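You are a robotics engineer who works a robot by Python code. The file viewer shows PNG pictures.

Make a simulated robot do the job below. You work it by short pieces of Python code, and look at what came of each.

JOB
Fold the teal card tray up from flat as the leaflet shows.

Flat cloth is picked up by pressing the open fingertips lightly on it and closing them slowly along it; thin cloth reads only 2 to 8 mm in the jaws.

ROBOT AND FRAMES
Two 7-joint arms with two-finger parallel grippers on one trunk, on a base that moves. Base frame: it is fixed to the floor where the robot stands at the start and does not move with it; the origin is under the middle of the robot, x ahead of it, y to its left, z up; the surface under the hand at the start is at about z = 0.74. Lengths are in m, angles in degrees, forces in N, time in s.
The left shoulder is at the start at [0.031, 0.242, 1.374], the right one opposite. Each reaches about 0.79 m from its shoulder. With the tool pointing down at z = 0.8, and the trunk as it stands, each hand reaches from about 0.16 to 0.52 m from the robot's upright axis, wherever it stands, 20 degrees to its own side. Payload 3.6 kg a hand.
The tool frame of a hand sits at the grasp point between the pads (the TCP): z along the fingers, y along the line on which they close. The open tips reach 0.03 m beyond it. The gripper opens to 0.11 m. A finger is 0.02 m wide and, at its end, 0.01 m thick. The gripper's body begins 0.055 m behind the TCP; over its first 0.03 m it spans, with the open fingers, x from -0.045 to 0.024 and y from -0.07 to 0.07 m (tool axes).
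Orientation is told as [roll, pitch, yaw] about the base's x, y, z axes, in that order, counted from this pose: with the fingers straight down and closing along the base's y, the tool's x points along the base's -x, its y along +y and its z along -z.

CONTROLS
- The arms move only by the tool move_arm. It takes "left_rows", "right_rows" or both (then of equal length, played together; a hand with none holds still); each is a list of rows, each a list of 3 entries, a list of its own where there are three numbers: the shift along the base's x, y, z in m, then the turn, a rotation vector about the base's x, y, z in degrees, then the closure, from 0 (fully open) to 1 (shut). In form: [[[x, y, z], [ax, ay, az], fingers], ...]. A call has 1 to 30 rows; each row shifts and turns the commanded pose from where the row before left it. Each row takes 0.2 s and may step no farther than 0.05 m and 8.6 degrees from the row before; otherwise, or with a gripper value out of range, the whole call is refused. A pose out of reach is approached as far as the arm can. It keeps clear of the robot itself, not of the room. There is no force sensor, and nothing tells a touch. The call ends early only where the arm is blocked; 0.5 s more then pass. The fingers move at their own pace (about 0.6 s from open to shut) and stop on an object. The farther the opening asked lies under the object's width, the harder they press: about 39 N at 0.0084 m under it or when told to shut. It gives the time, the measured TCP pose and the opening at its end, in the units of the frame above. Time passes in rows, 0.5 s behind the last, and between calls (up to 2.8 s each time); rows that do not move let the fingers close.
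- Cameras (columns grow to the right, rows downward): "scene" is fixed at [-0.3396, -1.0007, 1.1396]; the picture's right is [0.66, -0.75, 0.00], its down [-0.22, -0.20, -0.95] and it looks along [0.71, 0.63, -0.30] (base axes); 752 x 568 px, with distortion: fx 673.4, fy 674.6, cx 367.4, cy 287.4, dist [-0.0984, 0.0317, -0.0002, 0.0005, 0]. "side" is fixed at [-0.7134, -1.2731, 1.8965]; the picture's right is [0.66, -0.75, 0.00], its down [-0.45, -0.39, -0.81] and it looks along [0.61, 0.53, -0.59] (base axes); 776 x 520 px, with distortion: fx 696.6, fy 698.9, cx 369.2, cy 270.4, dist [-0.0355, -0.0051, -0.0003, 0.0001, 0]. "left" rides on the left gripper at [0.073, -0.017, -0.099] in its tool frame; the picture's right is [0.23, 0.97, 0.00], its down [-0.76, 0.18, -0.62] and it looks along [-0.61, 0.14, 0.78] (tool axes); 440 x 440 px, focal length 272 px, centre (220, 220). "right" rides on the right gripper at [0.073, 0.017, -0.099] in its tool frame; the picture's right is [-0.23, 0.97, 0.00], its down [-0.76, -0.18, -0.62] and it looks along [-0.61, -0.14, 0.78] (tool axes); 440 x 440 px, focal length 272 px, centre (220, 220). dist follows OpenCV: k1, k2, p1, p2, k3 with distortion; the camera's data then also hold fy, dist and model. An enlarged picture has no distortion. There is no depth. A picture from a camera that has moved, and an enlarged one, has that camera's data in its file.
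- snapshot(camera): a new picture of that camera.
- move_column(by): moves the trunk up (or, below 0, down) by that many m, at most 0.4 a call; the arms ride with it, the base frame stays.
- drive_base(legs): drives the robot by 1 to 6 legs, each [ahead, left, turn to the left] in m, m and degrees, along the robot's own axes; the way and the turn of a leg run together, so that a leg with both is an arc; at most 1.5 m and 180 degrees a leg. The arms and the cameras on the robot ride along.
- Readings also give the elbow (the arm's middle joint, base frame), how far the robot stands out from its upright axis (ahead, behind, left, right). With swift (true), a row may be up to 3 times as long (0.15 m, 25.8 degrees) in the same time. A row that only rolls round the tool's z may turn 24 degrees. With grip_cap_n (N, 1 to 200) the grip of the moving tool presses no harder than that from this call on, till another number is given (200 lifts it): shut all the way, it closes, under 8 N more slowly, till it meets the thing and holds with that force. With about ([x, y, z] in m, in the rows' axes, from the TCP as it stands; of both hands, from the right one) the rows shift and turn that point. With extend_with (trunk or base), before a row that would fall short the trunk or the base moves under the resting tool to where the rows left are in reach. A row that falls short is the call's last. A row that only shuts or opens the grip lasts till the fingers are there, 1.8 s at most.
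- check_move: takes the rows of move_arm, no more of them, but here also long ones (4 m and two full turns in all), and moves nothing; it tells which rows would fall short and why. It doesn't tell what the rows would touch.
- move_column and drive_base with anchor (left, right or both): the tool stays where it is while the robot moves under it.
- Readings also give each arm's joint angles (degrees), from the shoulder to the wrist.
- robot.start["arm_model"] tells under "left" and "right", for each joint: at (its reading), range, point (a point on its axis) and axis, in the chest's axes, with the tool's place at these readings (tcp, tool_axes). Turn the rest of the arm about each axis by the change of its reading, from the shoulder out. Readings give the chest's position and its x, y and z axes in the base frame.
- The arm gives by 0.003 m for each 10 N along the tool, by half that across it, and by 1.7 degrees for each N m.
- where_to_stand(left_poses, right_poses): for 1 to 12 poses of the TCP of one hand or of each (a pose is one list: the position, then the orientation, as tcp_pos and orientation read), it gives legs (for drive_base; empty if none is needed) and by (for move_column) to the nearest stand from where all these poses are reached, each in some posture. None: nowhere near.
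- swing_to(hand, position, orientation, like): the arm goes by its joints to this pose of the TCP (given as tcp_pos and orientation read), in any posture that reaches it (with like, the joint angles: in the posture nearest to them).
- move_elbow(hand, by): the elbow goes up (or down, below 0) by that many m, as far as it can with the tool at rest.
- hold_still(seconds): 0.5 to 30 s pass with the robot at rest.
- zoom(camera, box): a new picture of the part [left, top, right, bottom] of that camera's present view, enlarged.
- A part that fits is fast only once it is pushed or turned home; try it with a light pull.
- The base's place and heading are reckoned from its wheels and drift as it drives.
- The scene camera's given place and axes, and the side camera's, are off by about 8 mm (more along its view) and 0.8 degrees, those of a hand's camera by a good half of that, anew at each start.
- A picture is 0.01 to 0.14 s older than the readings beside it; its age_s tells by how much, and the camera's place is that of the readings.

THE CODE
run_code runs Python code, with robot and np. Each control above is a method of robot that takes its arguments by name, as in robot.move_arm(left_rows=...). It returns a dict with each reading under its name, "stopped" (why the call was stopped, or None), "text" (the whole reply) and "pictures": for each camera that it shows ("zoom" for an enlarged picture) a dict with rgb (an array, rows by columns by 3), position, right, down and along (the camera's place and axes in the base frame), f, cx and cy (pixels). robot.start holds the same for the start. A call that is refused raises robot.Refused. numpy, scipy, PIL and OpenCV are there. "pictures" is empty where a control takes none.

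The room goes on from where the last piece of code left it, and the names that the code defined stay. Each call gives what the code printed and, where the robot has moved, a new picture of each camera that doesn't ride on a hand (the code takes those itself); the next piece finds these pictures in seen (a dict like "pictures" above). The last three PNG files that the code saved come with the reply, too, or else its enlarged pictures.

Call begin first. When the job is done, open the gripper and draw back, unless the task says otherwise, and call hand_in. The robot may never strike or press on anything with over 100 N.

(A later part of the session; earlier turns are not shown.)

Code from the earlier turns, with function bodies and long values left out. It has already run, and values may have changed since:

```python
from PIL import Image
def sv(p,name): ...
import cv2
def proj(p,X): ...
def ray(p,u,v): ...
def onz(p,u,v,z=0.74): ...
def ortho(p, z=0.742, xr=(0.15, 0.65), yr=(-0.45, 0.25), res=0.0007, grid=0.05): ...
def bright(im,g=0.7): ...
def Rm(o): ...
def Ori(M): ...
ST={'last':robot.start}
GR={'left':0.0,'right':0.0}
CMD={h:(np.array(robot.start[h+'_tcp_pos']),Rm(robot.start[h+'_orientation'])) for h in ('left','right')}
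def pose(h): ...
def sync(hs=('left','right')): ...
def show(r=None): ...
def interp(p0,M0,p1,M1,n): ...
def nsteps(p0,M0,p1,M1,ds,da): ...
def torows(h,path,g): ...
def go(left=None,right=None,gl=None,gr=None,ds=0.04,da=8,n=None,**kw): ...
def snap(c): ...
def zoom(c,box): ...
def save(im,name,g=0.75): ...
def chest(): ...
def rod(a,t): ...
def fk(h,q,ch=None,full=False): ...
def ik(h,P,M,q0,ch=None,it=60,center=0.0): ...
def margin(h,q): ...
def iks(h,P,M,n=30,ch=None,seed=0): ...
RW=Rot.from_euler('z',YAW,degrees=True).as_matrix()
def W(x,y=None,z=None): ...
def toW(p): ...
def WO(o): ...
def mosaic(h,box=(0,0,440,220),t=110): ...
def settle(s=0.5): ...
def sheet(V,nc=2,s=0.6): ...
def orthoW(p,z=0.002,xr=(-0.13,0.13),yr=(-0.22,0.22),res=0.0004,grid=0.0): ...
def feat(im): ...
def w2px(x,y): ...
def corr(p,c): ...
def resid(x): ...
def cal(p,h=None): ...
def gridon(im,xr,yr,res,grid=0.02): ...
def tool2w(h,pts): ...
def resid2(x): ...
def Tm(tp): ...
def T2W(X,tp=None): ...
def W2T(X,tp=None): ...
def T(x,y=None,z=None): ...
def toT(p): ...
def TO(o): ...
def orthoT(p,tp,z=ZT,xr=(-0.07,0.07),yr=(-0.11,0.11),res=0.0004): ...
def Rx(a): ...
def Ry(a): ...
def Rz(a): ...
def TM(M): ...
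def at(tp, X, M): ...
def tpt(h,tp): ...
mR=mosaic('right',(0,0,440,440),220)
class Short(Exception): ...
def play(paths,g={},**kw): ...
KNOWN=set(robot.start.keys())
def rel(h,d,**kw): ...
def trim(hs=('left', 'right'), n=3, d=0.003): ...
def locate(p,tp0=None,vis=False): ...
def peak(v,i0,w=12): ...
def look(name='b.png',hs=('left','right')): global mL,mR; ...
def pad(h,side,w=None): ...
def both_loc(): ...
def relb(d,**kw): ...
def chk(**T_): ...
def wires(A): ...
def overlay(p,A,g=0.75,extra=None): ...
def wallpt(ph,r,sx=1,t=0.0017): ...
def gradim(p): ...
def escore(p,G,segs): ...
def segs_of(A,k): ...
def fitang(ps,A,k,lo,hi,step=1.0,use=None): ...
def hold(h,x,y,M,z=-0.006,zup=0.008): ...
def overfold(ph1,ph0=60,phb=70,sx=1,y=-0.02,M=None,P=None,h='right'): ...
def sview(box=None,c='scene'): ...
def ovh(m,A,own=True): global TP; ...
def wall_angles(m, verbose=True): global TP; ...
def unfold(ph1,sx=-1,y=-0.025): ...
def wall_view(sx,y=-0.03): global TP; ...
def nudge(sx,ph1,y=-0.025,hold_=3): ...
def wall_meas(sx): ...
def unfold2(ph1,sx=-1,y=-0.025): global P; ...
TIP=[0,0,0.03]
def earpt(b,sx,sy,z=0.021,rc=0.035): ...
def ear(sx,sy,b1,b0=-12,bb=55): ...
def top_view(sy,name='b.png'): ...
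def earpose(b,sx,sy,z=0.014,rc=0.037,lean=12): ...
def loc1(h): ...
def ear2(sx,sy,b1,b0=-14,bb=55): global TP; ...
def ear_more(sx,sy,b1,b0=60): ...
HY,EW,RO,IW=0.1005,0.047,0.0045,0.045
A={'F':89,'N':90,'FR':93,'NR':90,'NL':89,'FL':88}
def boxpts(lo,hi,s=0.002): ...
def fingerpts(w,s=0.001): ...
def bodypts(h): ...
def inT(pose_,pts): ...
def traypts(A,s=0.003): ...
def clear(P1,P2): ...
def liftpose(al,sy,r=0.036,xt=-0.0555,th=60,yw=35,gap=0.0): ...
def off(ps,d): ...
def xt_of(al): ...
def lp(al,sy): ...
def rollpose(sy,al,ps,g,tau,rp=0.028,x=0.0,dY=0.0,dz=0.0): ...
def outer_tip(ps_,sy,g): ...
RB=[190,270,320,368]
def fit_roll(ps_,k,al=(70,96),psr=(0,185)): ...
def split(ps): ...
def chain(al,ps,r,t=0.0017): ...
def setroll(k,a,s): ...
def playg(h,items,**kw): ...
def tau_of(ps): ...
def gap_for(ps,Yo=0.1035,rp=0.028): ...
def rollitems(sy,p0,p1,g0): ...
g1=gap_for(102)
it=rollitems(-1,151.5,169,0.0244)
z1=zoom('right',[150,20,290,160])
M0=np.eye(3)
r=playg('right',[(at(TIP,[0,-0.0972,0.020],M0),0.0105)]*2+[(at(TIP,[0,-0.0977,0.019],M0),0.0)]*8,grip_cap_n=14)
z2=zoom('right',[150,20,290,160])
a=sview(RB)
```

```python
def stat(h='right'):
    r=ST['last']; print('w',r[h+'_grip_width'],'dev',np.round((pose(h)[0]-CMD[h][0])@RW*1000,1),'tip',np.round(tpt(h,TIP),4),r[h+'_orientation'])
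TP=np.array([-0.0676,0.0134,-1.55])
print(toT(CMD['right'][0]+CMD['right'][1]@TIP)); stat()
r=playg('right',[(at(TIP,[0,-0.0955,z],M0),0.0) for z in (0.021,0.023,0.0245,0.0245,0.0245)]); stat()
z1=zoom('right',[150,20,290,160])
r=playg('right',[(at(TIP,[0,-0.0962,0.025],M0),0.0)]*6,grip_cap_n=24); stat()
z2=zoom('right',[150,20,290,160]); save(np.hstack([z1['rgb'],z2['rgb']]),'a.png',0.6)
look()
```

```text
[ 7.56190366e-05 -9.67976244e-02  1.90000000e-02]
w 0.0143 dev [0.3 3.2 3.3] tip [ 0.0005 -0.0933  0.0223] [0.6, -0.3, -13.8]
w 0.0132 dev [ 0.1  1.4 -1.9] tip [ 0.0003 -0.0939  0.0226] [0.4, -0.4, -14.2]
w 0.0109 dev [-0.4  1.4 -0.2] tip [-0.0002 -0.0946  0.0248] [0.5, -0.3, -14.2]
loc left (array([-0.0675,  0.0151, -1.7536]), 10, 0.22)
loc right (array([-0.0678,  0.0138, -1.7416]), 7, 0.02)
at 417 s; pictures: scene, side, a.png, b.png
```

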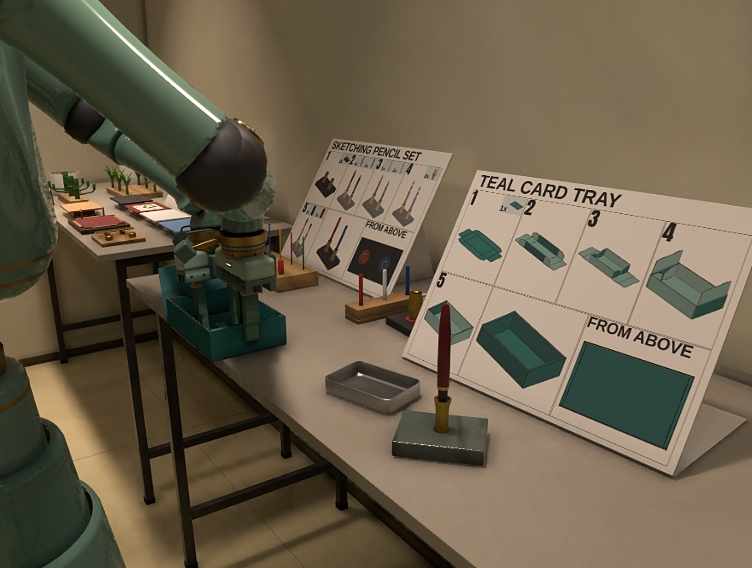

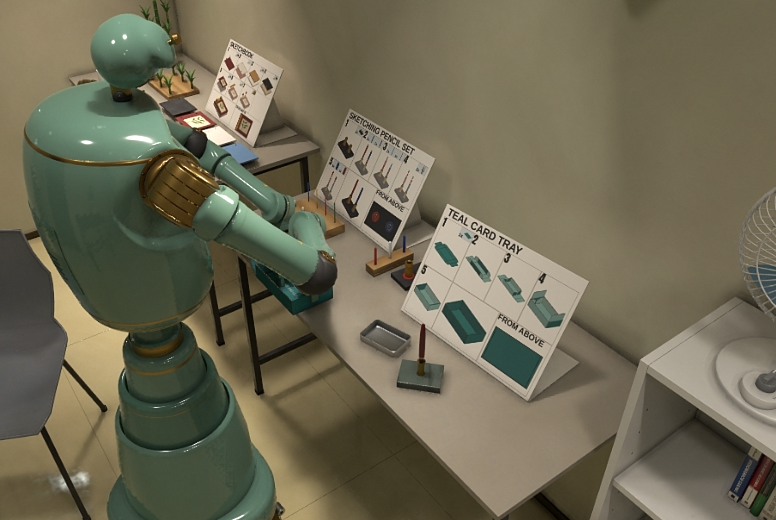

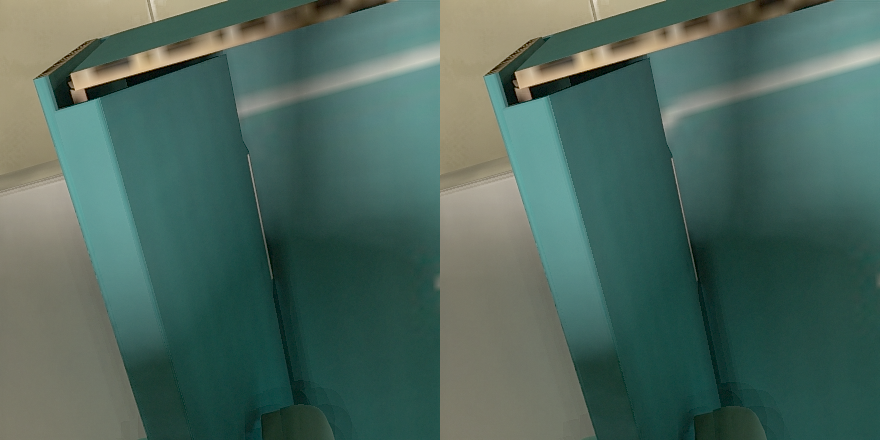

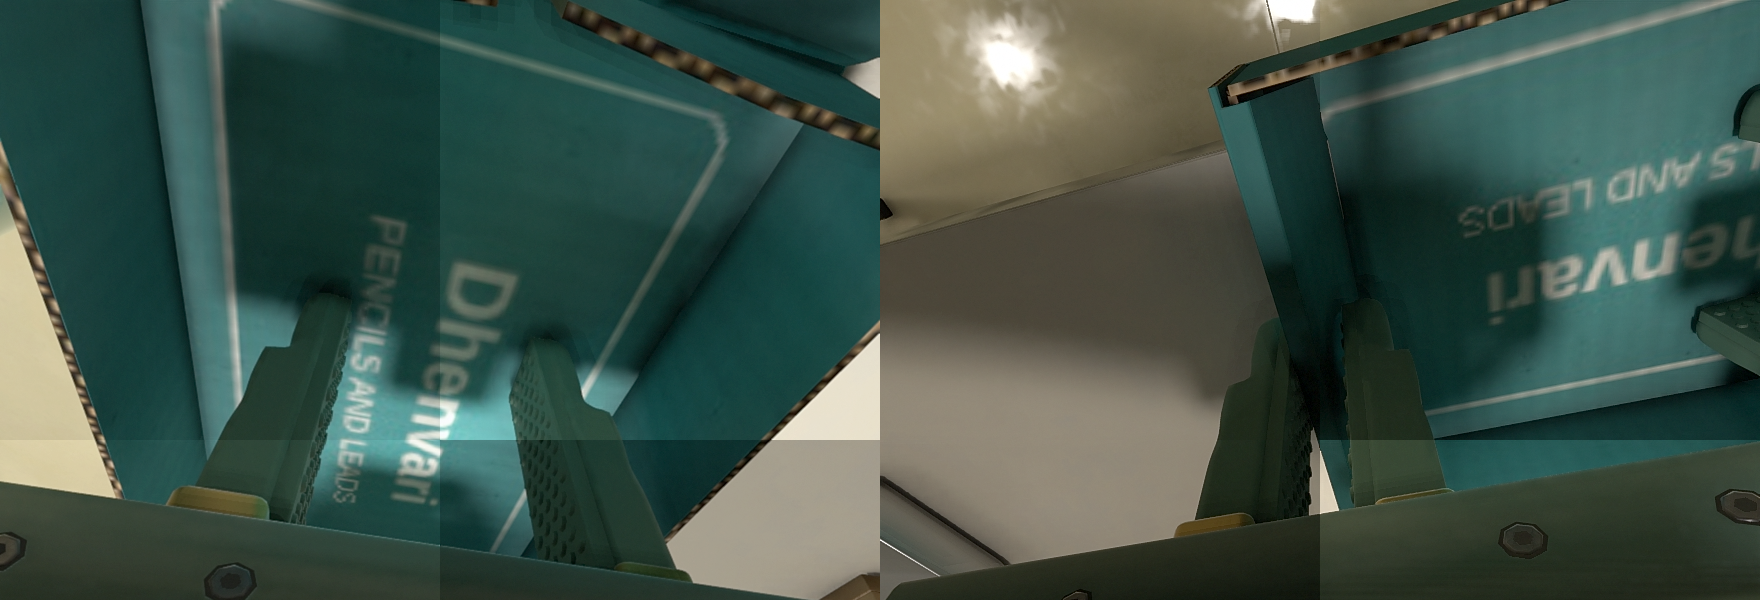

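```python
TP=np.array([-0.0677,0.014,-1.65])
r=playg('right',[(at(TIP,[0,-0.0945,0.0245],M0),0.017)]*3); stat()
r=playg('right',[(at(TIP,[0,-0.0942,z],M0),0.017) for z in (0.021,0.018,0.015,0.012,0.009,0.008)]); stat()
z1=zoom('right',[150,20,290,160])
r=playg('right',[(at(TIP,[0,-0.0945,0.0095],M0),0.017),(at(TIP,[0,-0.095,0.011],M0),0.013),(at(TIP,[0,-0.096,0.0115],M0),0.0095)]+[(at(TIP,[0,-0.097,0.012],M0),0.0)]*6,grip_cap_n=24); stat()
z2=zoom('right',[150,20,290,160]); save(np.hstack([z1['rgb'],z2['rgb']]),'a.png',0.6)
look()
```

```text
w 0.0172 dev [-0.9 -0.4 -1.5] tip [-0.0009 -0.0949  0.023 ] [0.1, 0.0, -14.2]
w 0.0174 dev [ 0.1 -0.1  0.3] tip [ 0.0001 -0.0941  0.0083] [0.2, 0.0, -14.2]
w 0.0057 dev [ 1.2 -0.9 -2.8] tip [ 0.0014 -0.098   0.0092] [-0.2, -0.3, -14.2]
loc left (array([-0.0674,  0.0151, -1.7056]), 10, 0.21)
loc right (array([-0.0687,  0.0137, -1.238 ]), 7, 0.18)
at 421 s; pictures: scene, side, a.png, b.png
```

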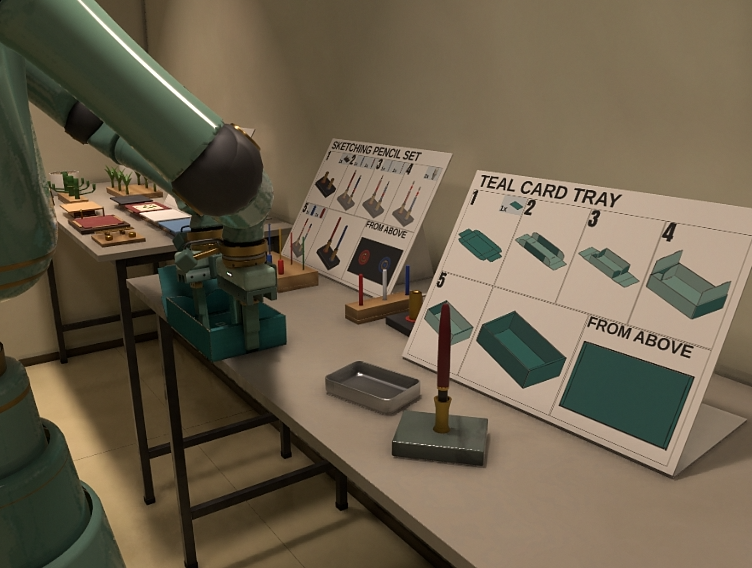

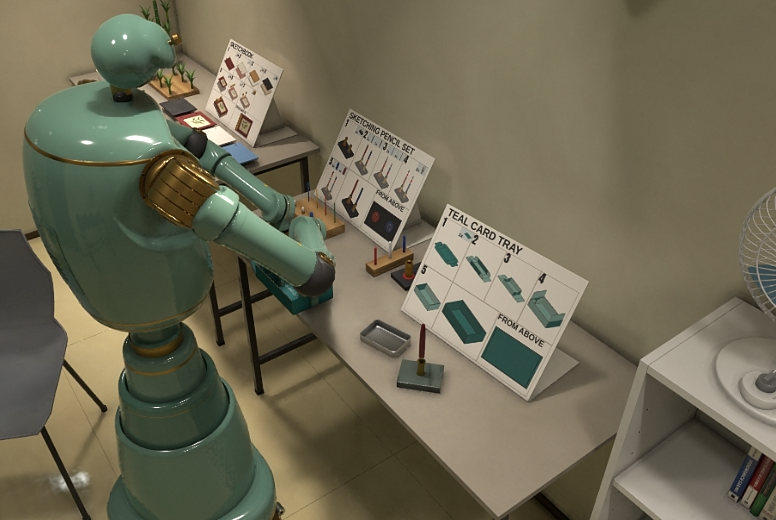

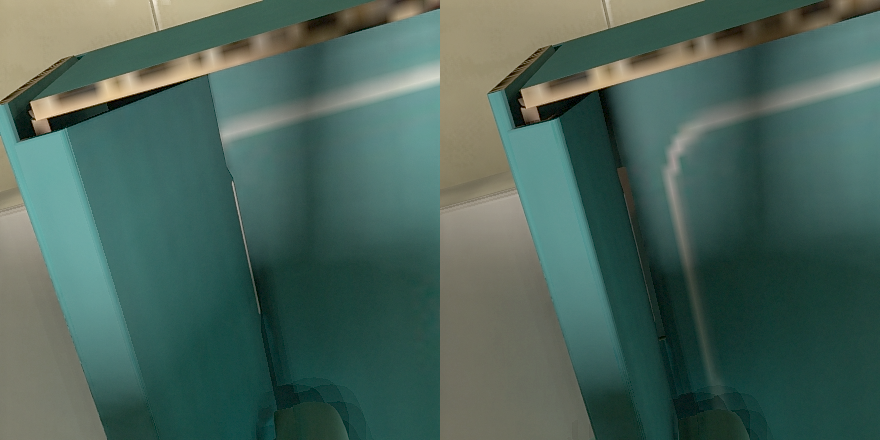

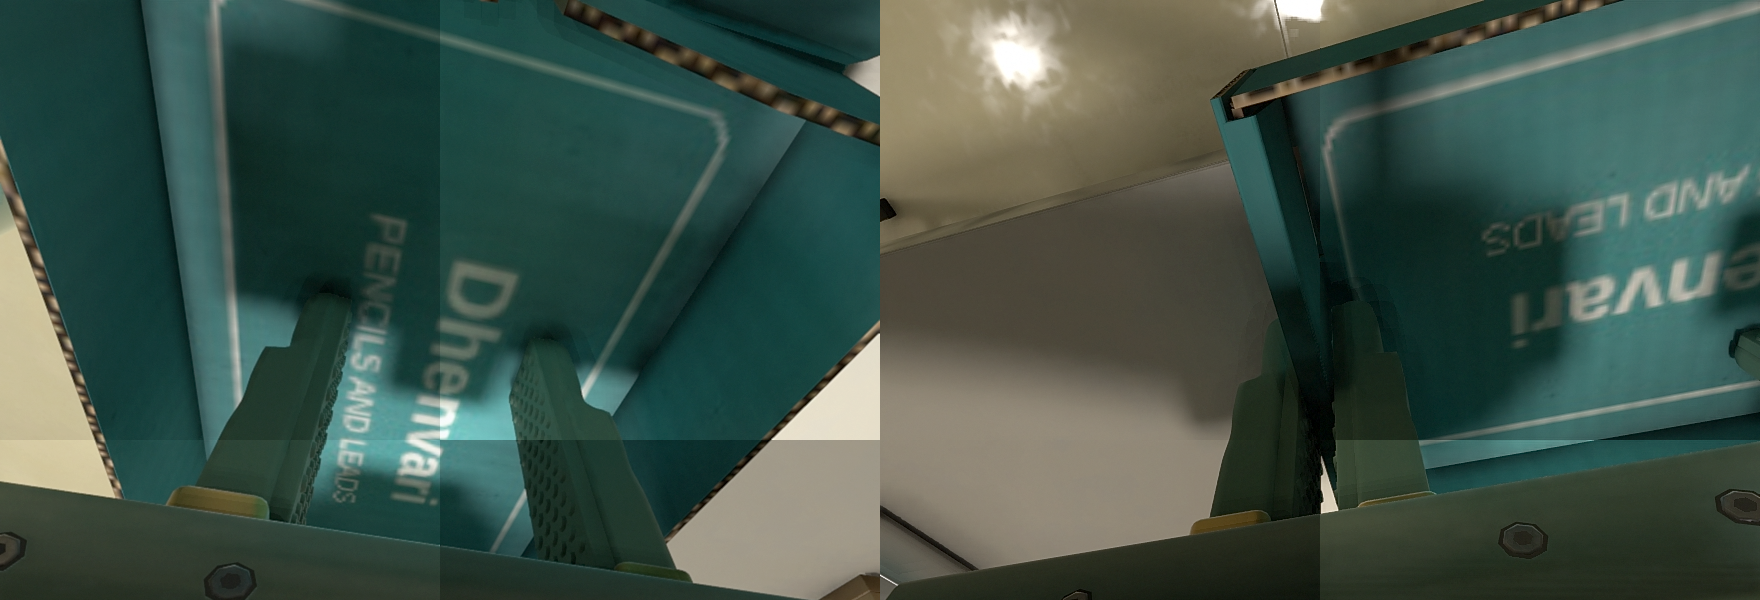

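```python
r=playg('right',[(at(TIP,[0,-0.0977,z],M0),0.0) for z in (0.010,0.008,0.007,0.007)]); stat()
z1=zoom('right',[150,20,290,160])
r=playg('right',[(at(TIP,[0,-0.0977,0.009],M0),g) for g in (0.0095,0.013,0.017,0.022,0.028,0.028)]); stat(); settle(1.5)
z2=zoom('right',[150,20,290,160]); save(np.hstack([z1['rgb'],z2['rgb']]),'a.png',0.6)
look(); a=sview(RB); save(a['rgb'],'c.png',0.6)
```

```text
w 0.0057 dev [ 1.3 -0.2  2.1] tip [ 0.0015 -0.098   0.0091] [-0.2, -0.3, -14.2]
w 0.0281 dev [ 0.1  1.4 -1.3] tip [ 0.0001 -0.0964  0.0077] [-0.2, -0.2, -14.1]
loc left (array([-0.067 ,  0.0131, -1.7218]), 10, 0.09)
loc right (array([-0.0683,  0.0132, -1.4986]), 6, 0.13)
at 425 s; pictures: scene, side, a.png, b.png, c.png
```

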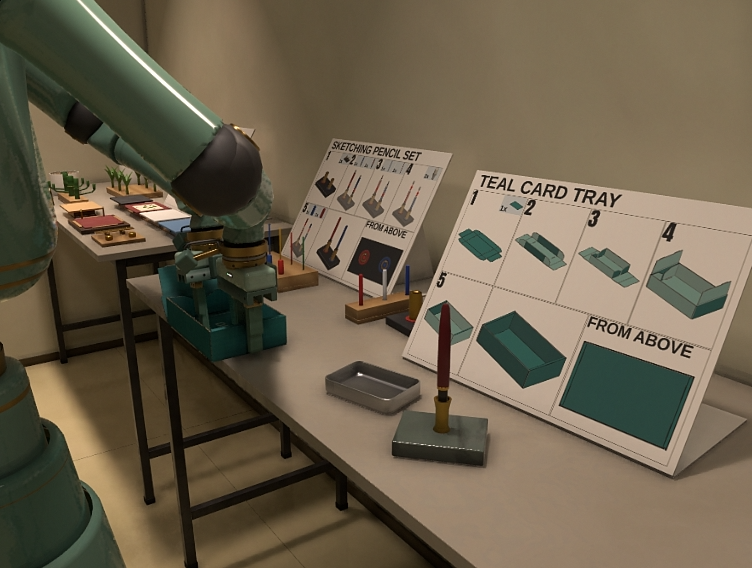

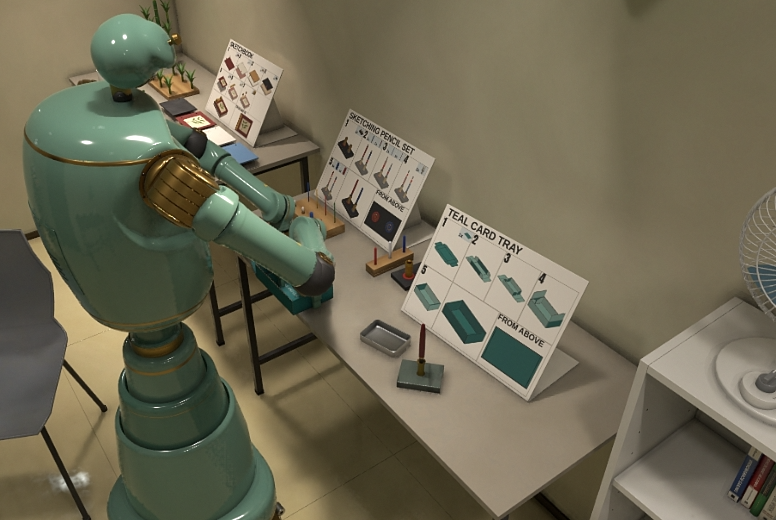

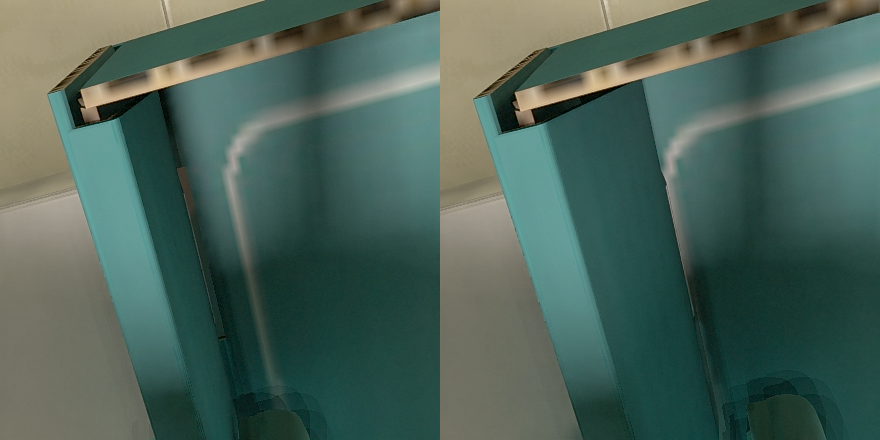

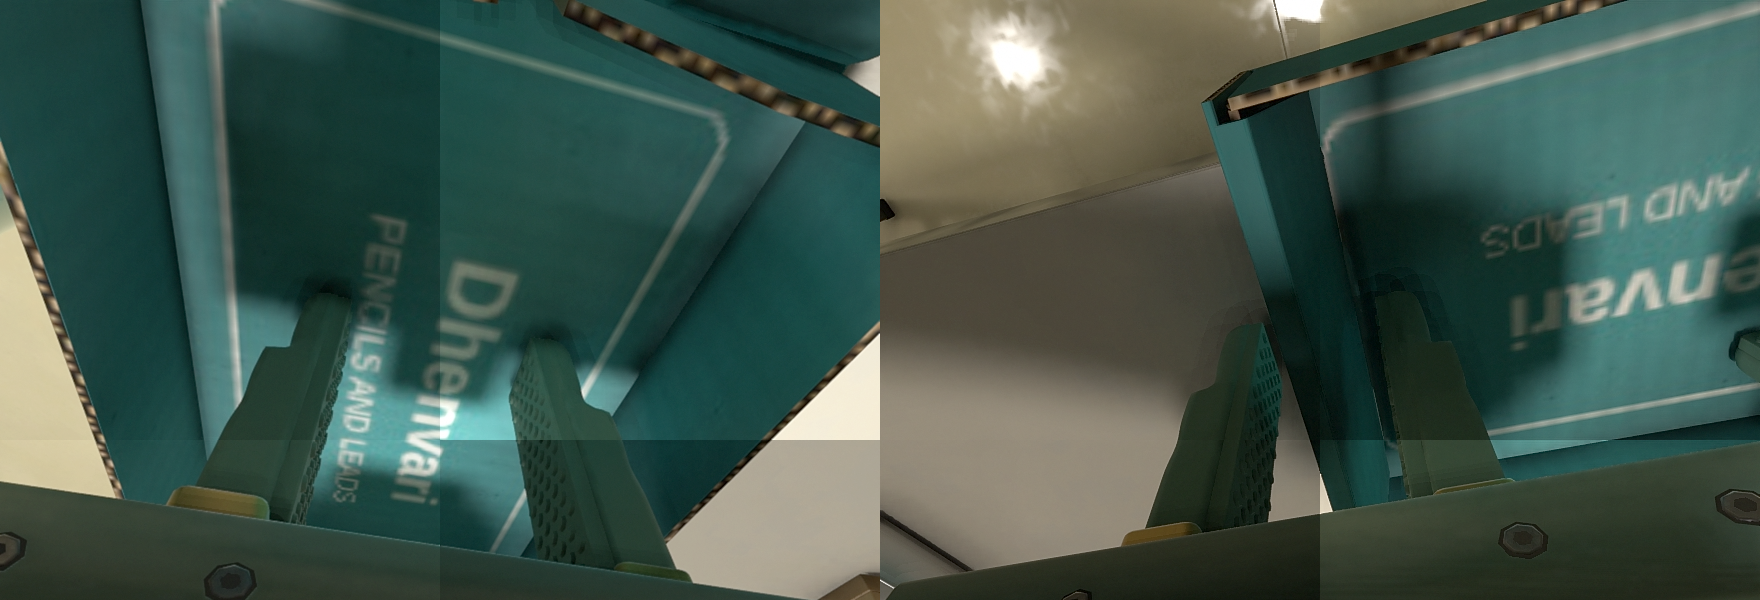

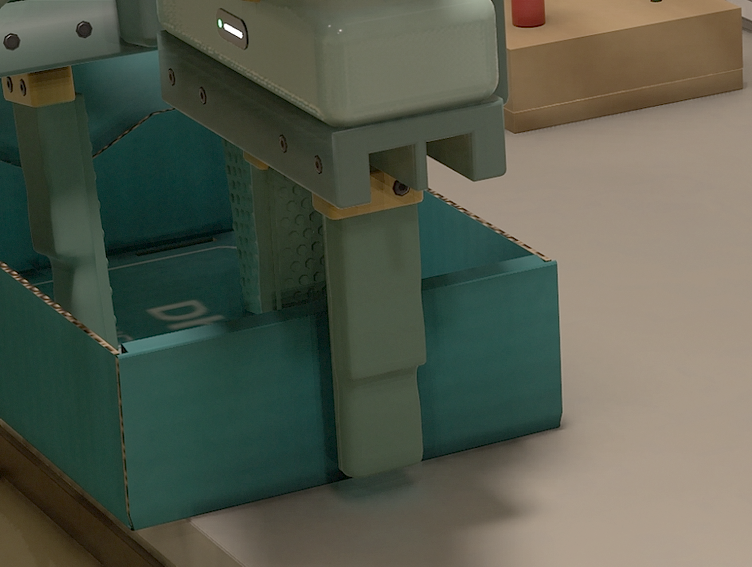

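```python
TP=np.array([-0.0677,0.0135,-1.6])
def leanpose(sy,lam,Yin,z,g):
    return at([0,-sy*g/2,0.03],[0,sy*Yin,z],Rx(sy*lam))
print(toT(leanpose(-1,7,0.0955,0.012,0.0105)[0]),(leanpose(-1,7,0.0955,0.012,0.0105)[1][:,2])@RW)
chk(right=leanpose(-1,7,0.084,0.015,0.024))
r=playg('right',[(at(TIP,[0,-0.0977,0.013],M0),0.028),(leanpose(-1,3.5,0.084,0.015,0.025),0.025),(leanpose(-1,7,0.084,0.015,0.025),0.025)]); stat()
r=playg('right',[(leanpose(-1,7,0.1062-g,0.015,g),g) for g in (0.0215,0.018,0.0145,0.011)]+[(leanpose(-1,7,0.0957,0.015,0.0105),0.0)]*5,grip_cap_n=12); stat()
z1=zoom('right',[150,20,290,160]); a=sview(RB); save(a['rgb'],'c.png',0.6)
save(z1['rgb'],'a.png',0.6); look()
```

```text
[-9.21297508e-18 -9.70547870e-02  4.24161986e-02] [-0.00340279 -0.12182183 -0.99254615]
every row is in reach
w 0.0252 dev [1.  1.4 0.1] tip [ 0.0011 -0.0951  0.0166] [-7.2, -0.3, -14.1]
w 0.0078 dev [ 0.9  2.  -1. ] tip [ 0.0009 -0.0982  0.0145] [-5.7, -0.1, -14.0]
loc left (array([-0.067 ,  0.013 , -1.7057]), 10, 0.08)
loc right (array([-0.069 ,  0.0126, -1.3042]), 6, 0.16)
at 428 s; pictures: scene, side, c.png, a.png, b.png
```

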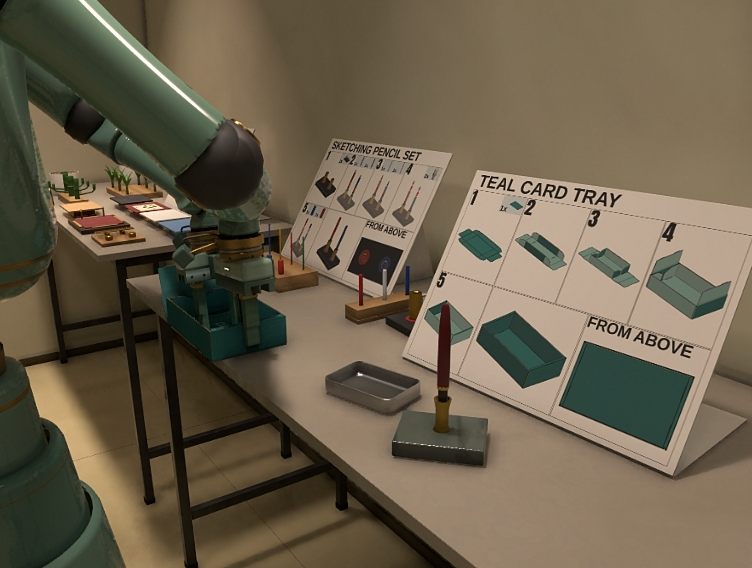

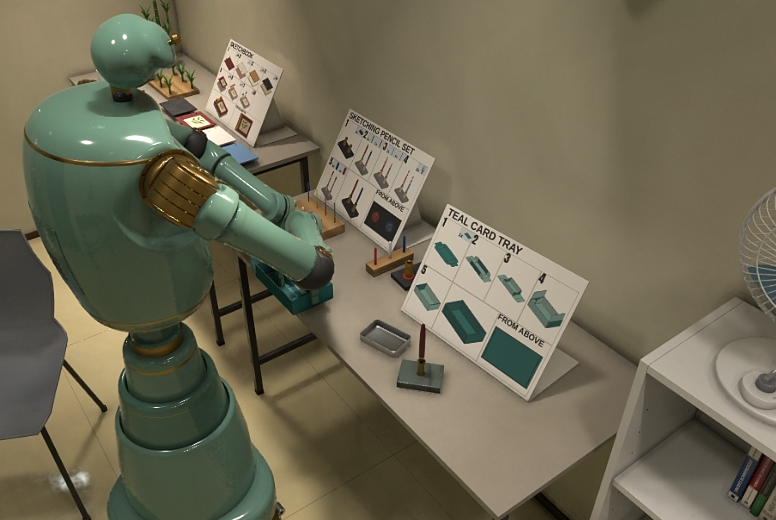

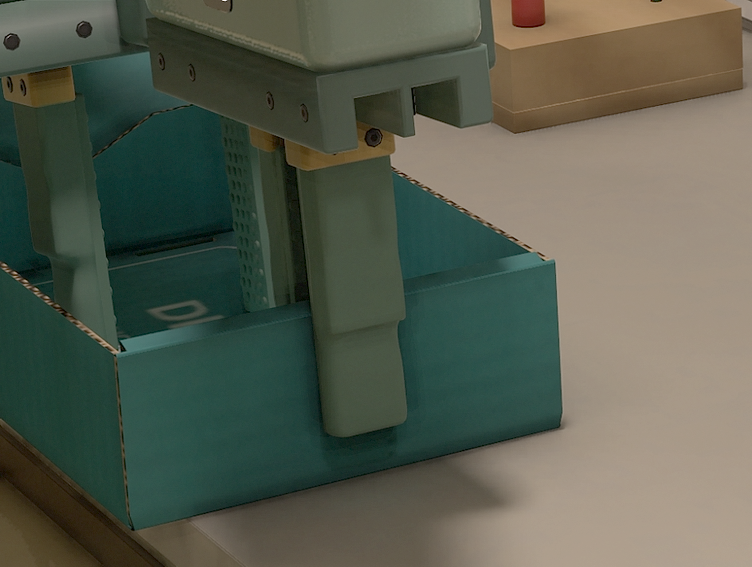

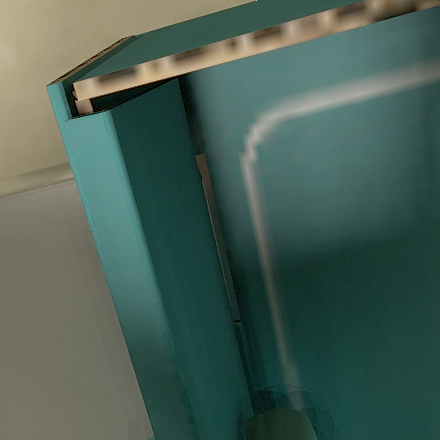

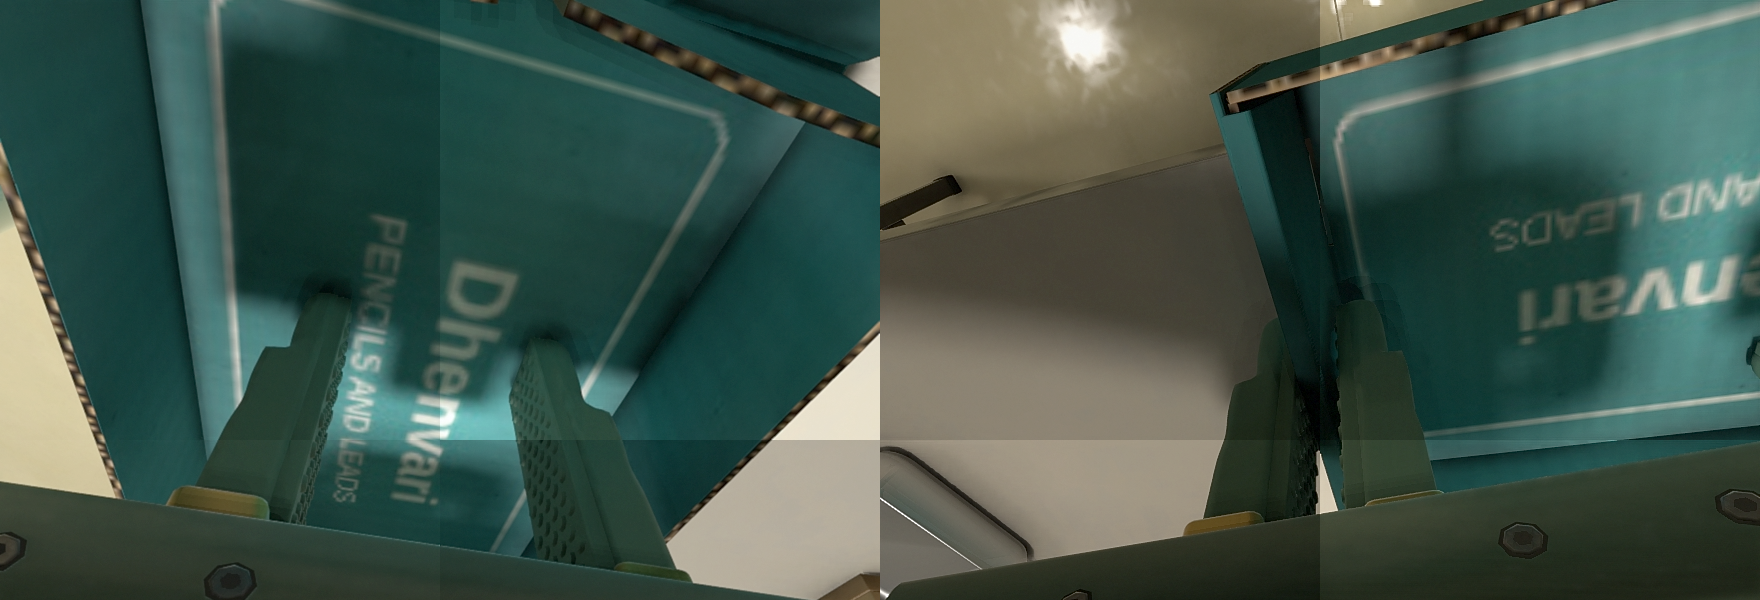

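```python
CB=[200,345,240,375]; CB2=[262,300,302,330]
def corner():
    return np.hstack([cv2.resize(zoom('scene',[198,322,232,348])['rgb'],(440,330)),cv2.resize(zoom('scene',[260,304,294,330])['rgb'],(440,330)),zoom('right',[150,20,260,130])['rgb'][:330]])
c0=corner()
r=playg('right',[(leanpose(-1,7,0.0957,z,0.0105),0.0) for z in (0.013,0.011,0.009,0.007,0.006,0.006)]); stat()
c1=corner(); save(np.vstack([c0,c1]),'a.png',0.6)
```

```text
w 0.0079 dev [0.9 2.  7.5] tip [ 0.001  -0.0982  0.014 ] [-5.7, -0.1, -13.9]
at 430 s; pictures: scene, side, a.png
```

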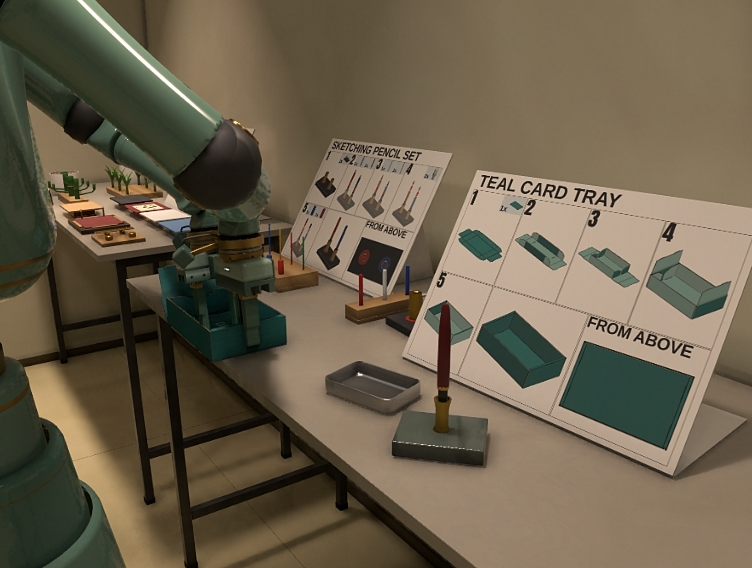

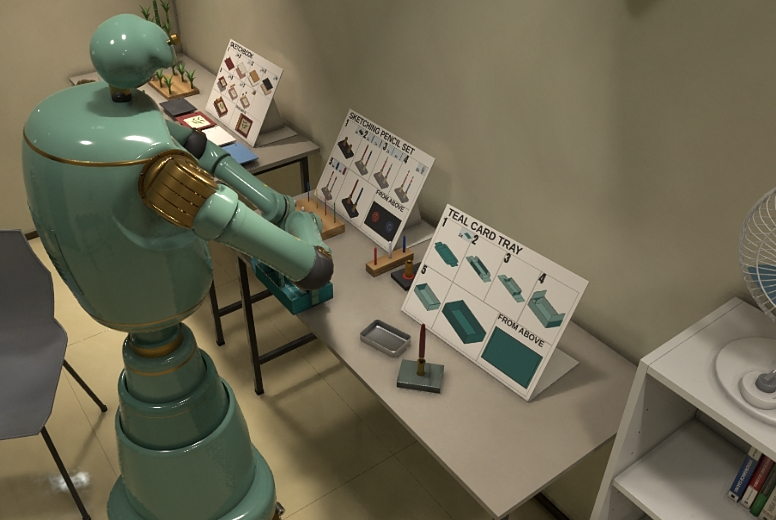

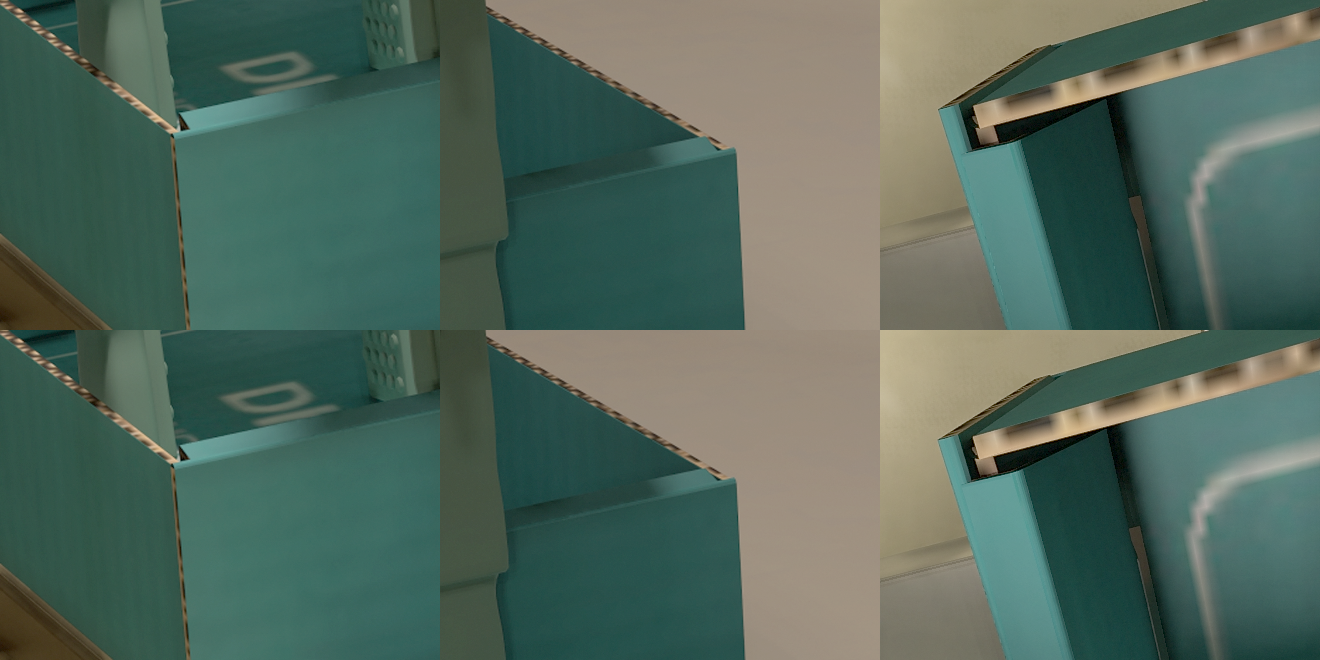

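```python
r=playg('right',[(leanpose(-1,7,0.0962,0.006,0.0105),0.0)]*5,grip_cap_n=8); stat()
c2=corner()
r=playg('right',[(leanpose(-1,7,0.0965,0.005,0.0105),0.0)]*5,grip_cap_n=6); stat()
c3=corner(); save(np.vstack([c1,c2,c3]),'a.png',0.6)
```

```text
w 0.0079 dev [1.3 1.9 8.5] tip [ 0.0013 -0.0987  0.015 ] [-5.6, -0.1, -13.9]
w 0.0079 dev [1.4 2.1 9. ] tip [ 0.0014 -0.0988  0.0145] [-5.6, -0.1, -13.9]
at 432 s; pictures: scene, side, a.png
```

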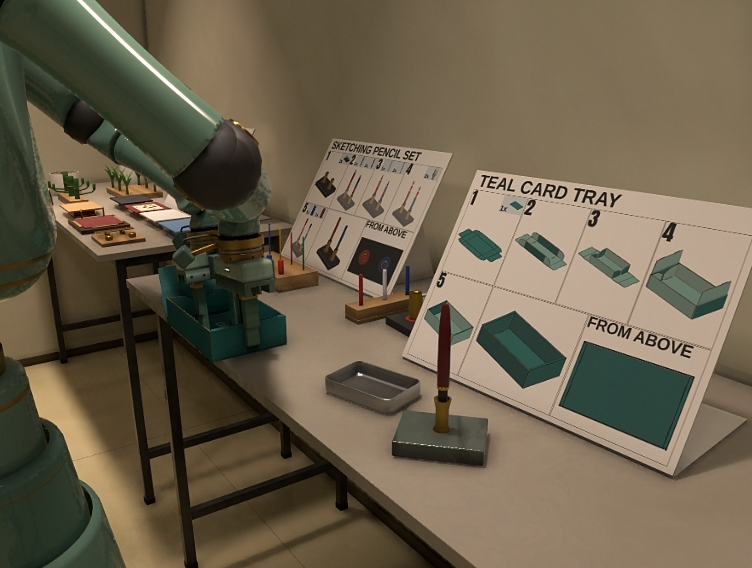

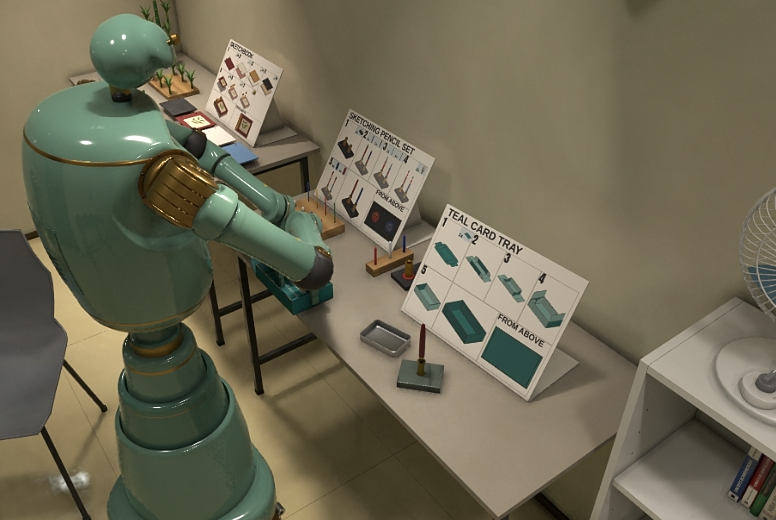

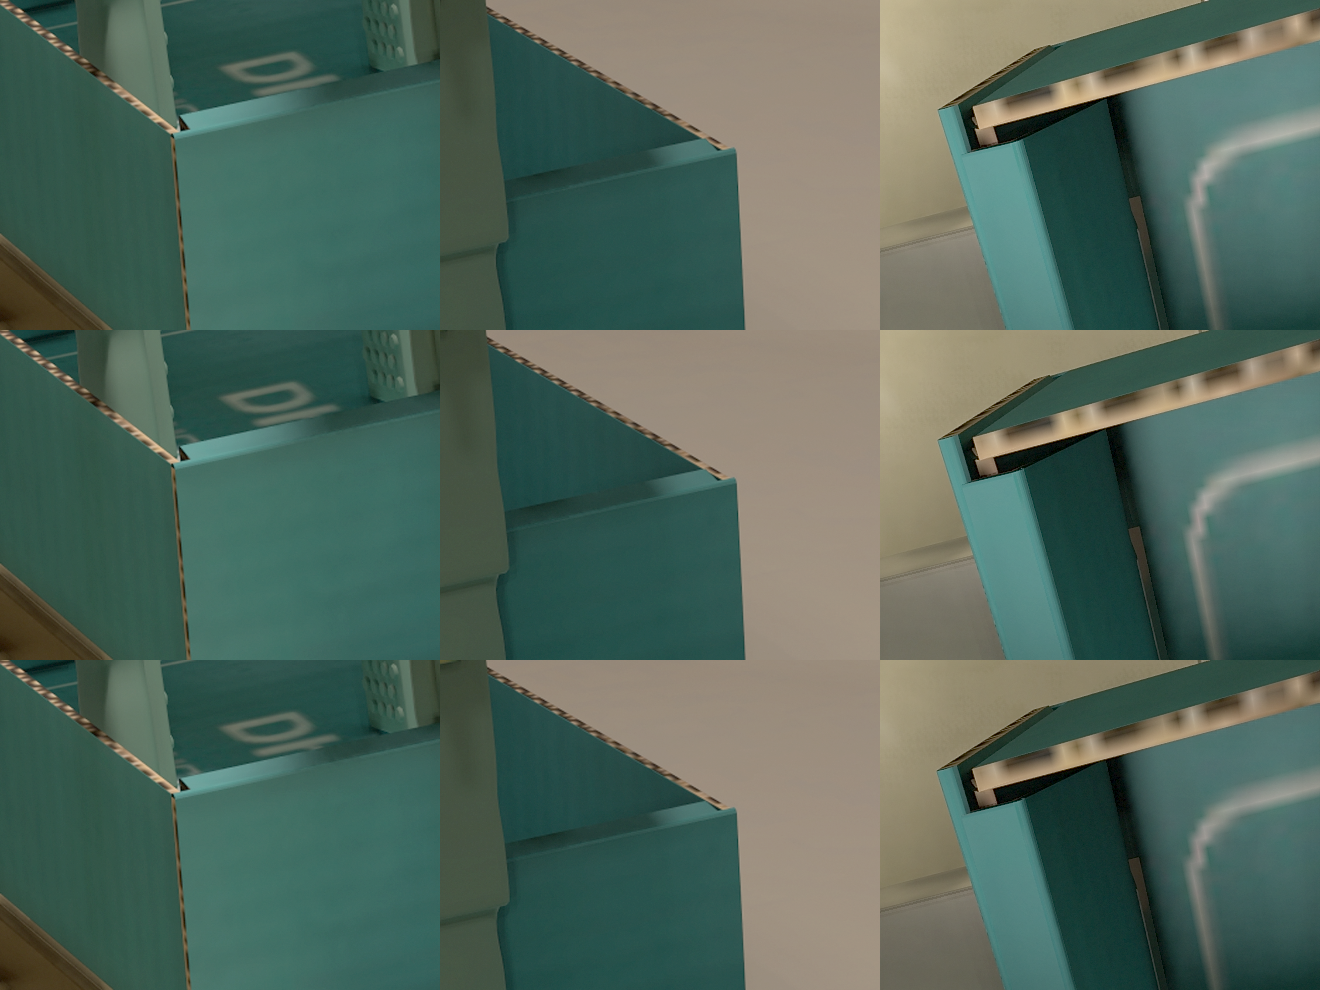

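```python
r=playg('right',[(leanpose(-1,7,0.0965,0.007,0.0105),0.0)]+[(leanpose(-1,7,0.0967,0.007,0.0115),0.0115)]*4+[(leanpose(-1,7,0.0967,0.0055,0.0115),0.0115)]*2,grip_cap_n=12); stat()
c4=corner()
r=playg('right',[(leanpose(-1,7,Y,0.006,g),g) for Y,g in ((0.0945,0.015),(0.092,0.0185),(0.089,0.022),(0.084,0.028),(0.084,0.028))]); stat(); settle(1.5)
c5=corner(); save(np.vstack([c3,c4,c5]),'a.png',0.6); look()
```

```text
w 0.0124 dev [2.1 1.9 1.3] tip [ 0.0021 -0.1004  0.0075] [-7.0, -0.1, -13.8]
w 0.0285 dev [1.  0.6 0. ] tip [ 0.0011 -0.0973  0.0077] [-7.0, -0.3, -14.4]
loc left (array([-0.0669,  0.0129, -1.6645]), 10, 0.08)
loc right (array([-0.0683,  0.014 , -1.4805]), 5, 0.11)
at 436 s; pictures: scene, side, a.png, b.png
```

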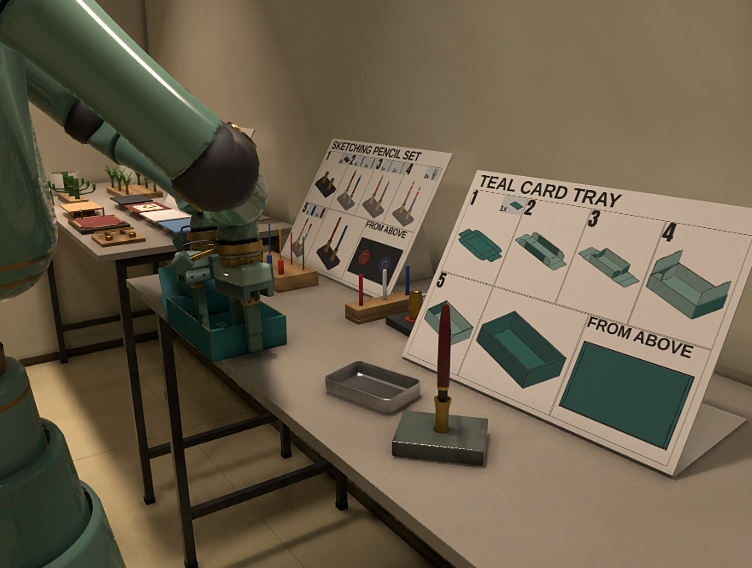

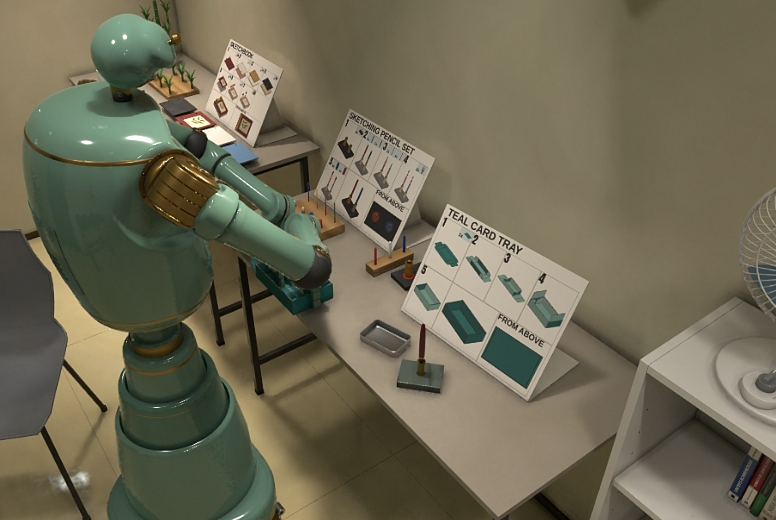

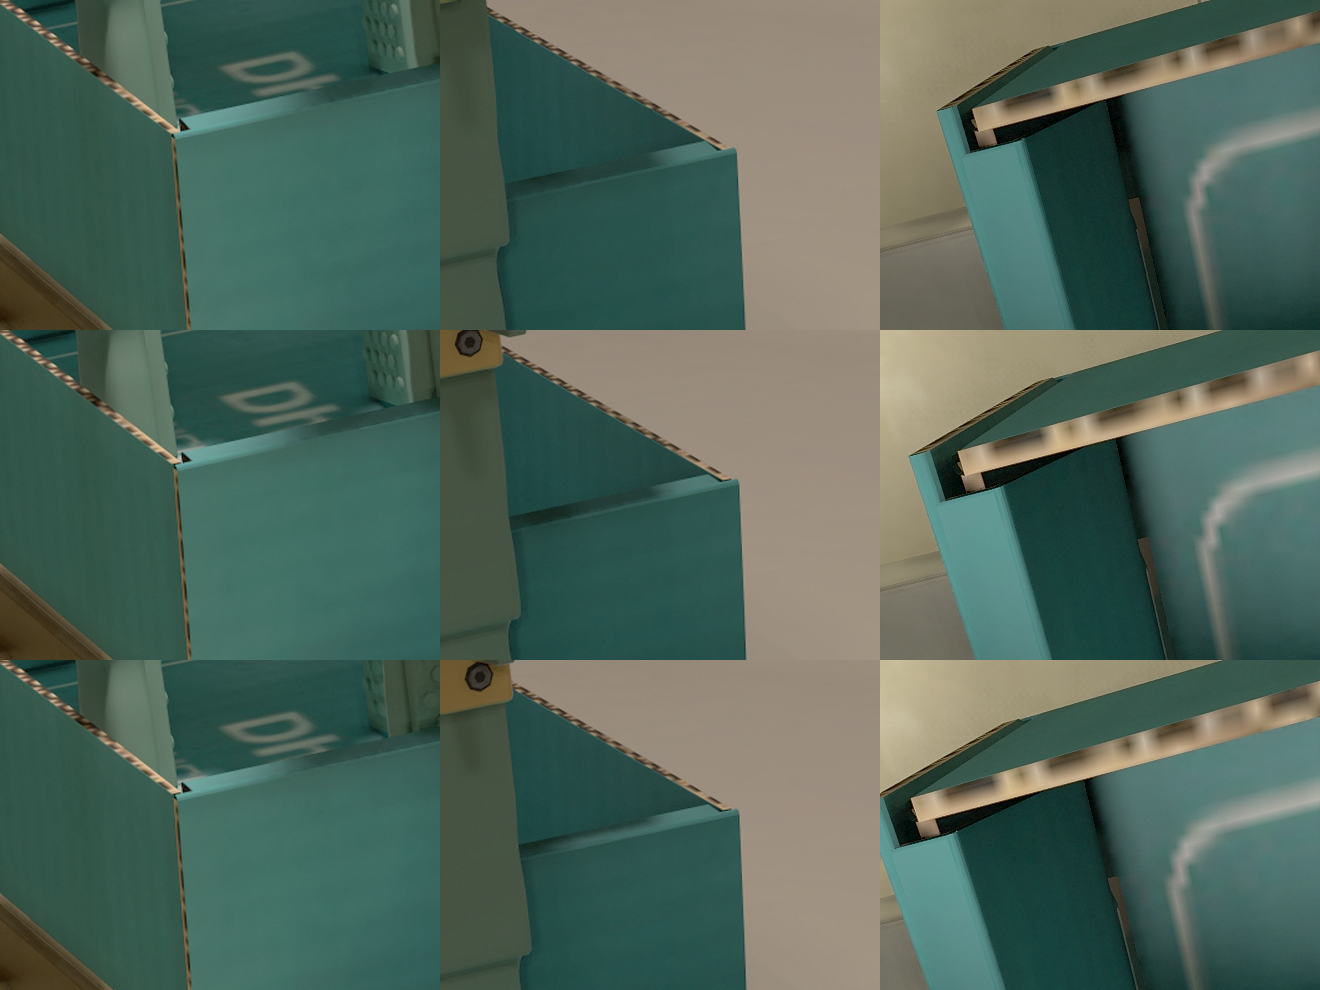

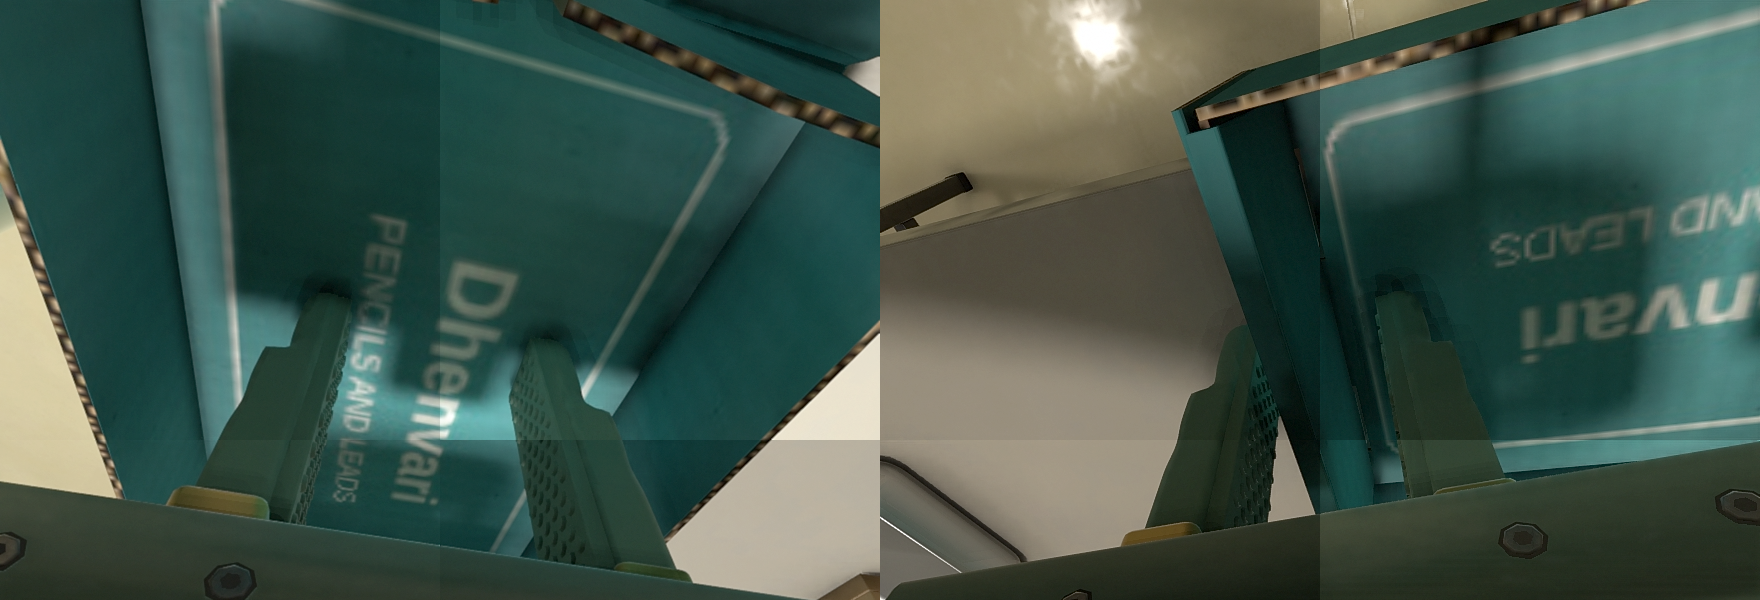

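```python
go(right=leanpose(-1,0,0.083,0.012,0.028),n=2)
go(right=leanpose(-1,0,0.083,0.075,0.028),ds=0.02)
go(right=at(TIP,[0,-0.2,0.11],np.eye(3)))
rel('left',[0,0,0.015],ds=0.007); rel('left',[0,0,0.065],ds=0.03)
go(left=at(TIP,[0.0,-0.035,0.075],Rx(-15)@Rz(-90)),gl=0.0,grip_cap_n=200); settle(1)
look(hs=('left',))
m=mosaic('left',(110,110,330,220),55); save(m['rgb'],'a.png',0.55)
save(sview(RB)['rgb'],'c.png',0.6)
```

```text
loc left (array([-0.0682,  0.0116, -1.6571]), 6, 0.03)
at 443 s; pictures: scene, side, b.png, a.png, c.png
```

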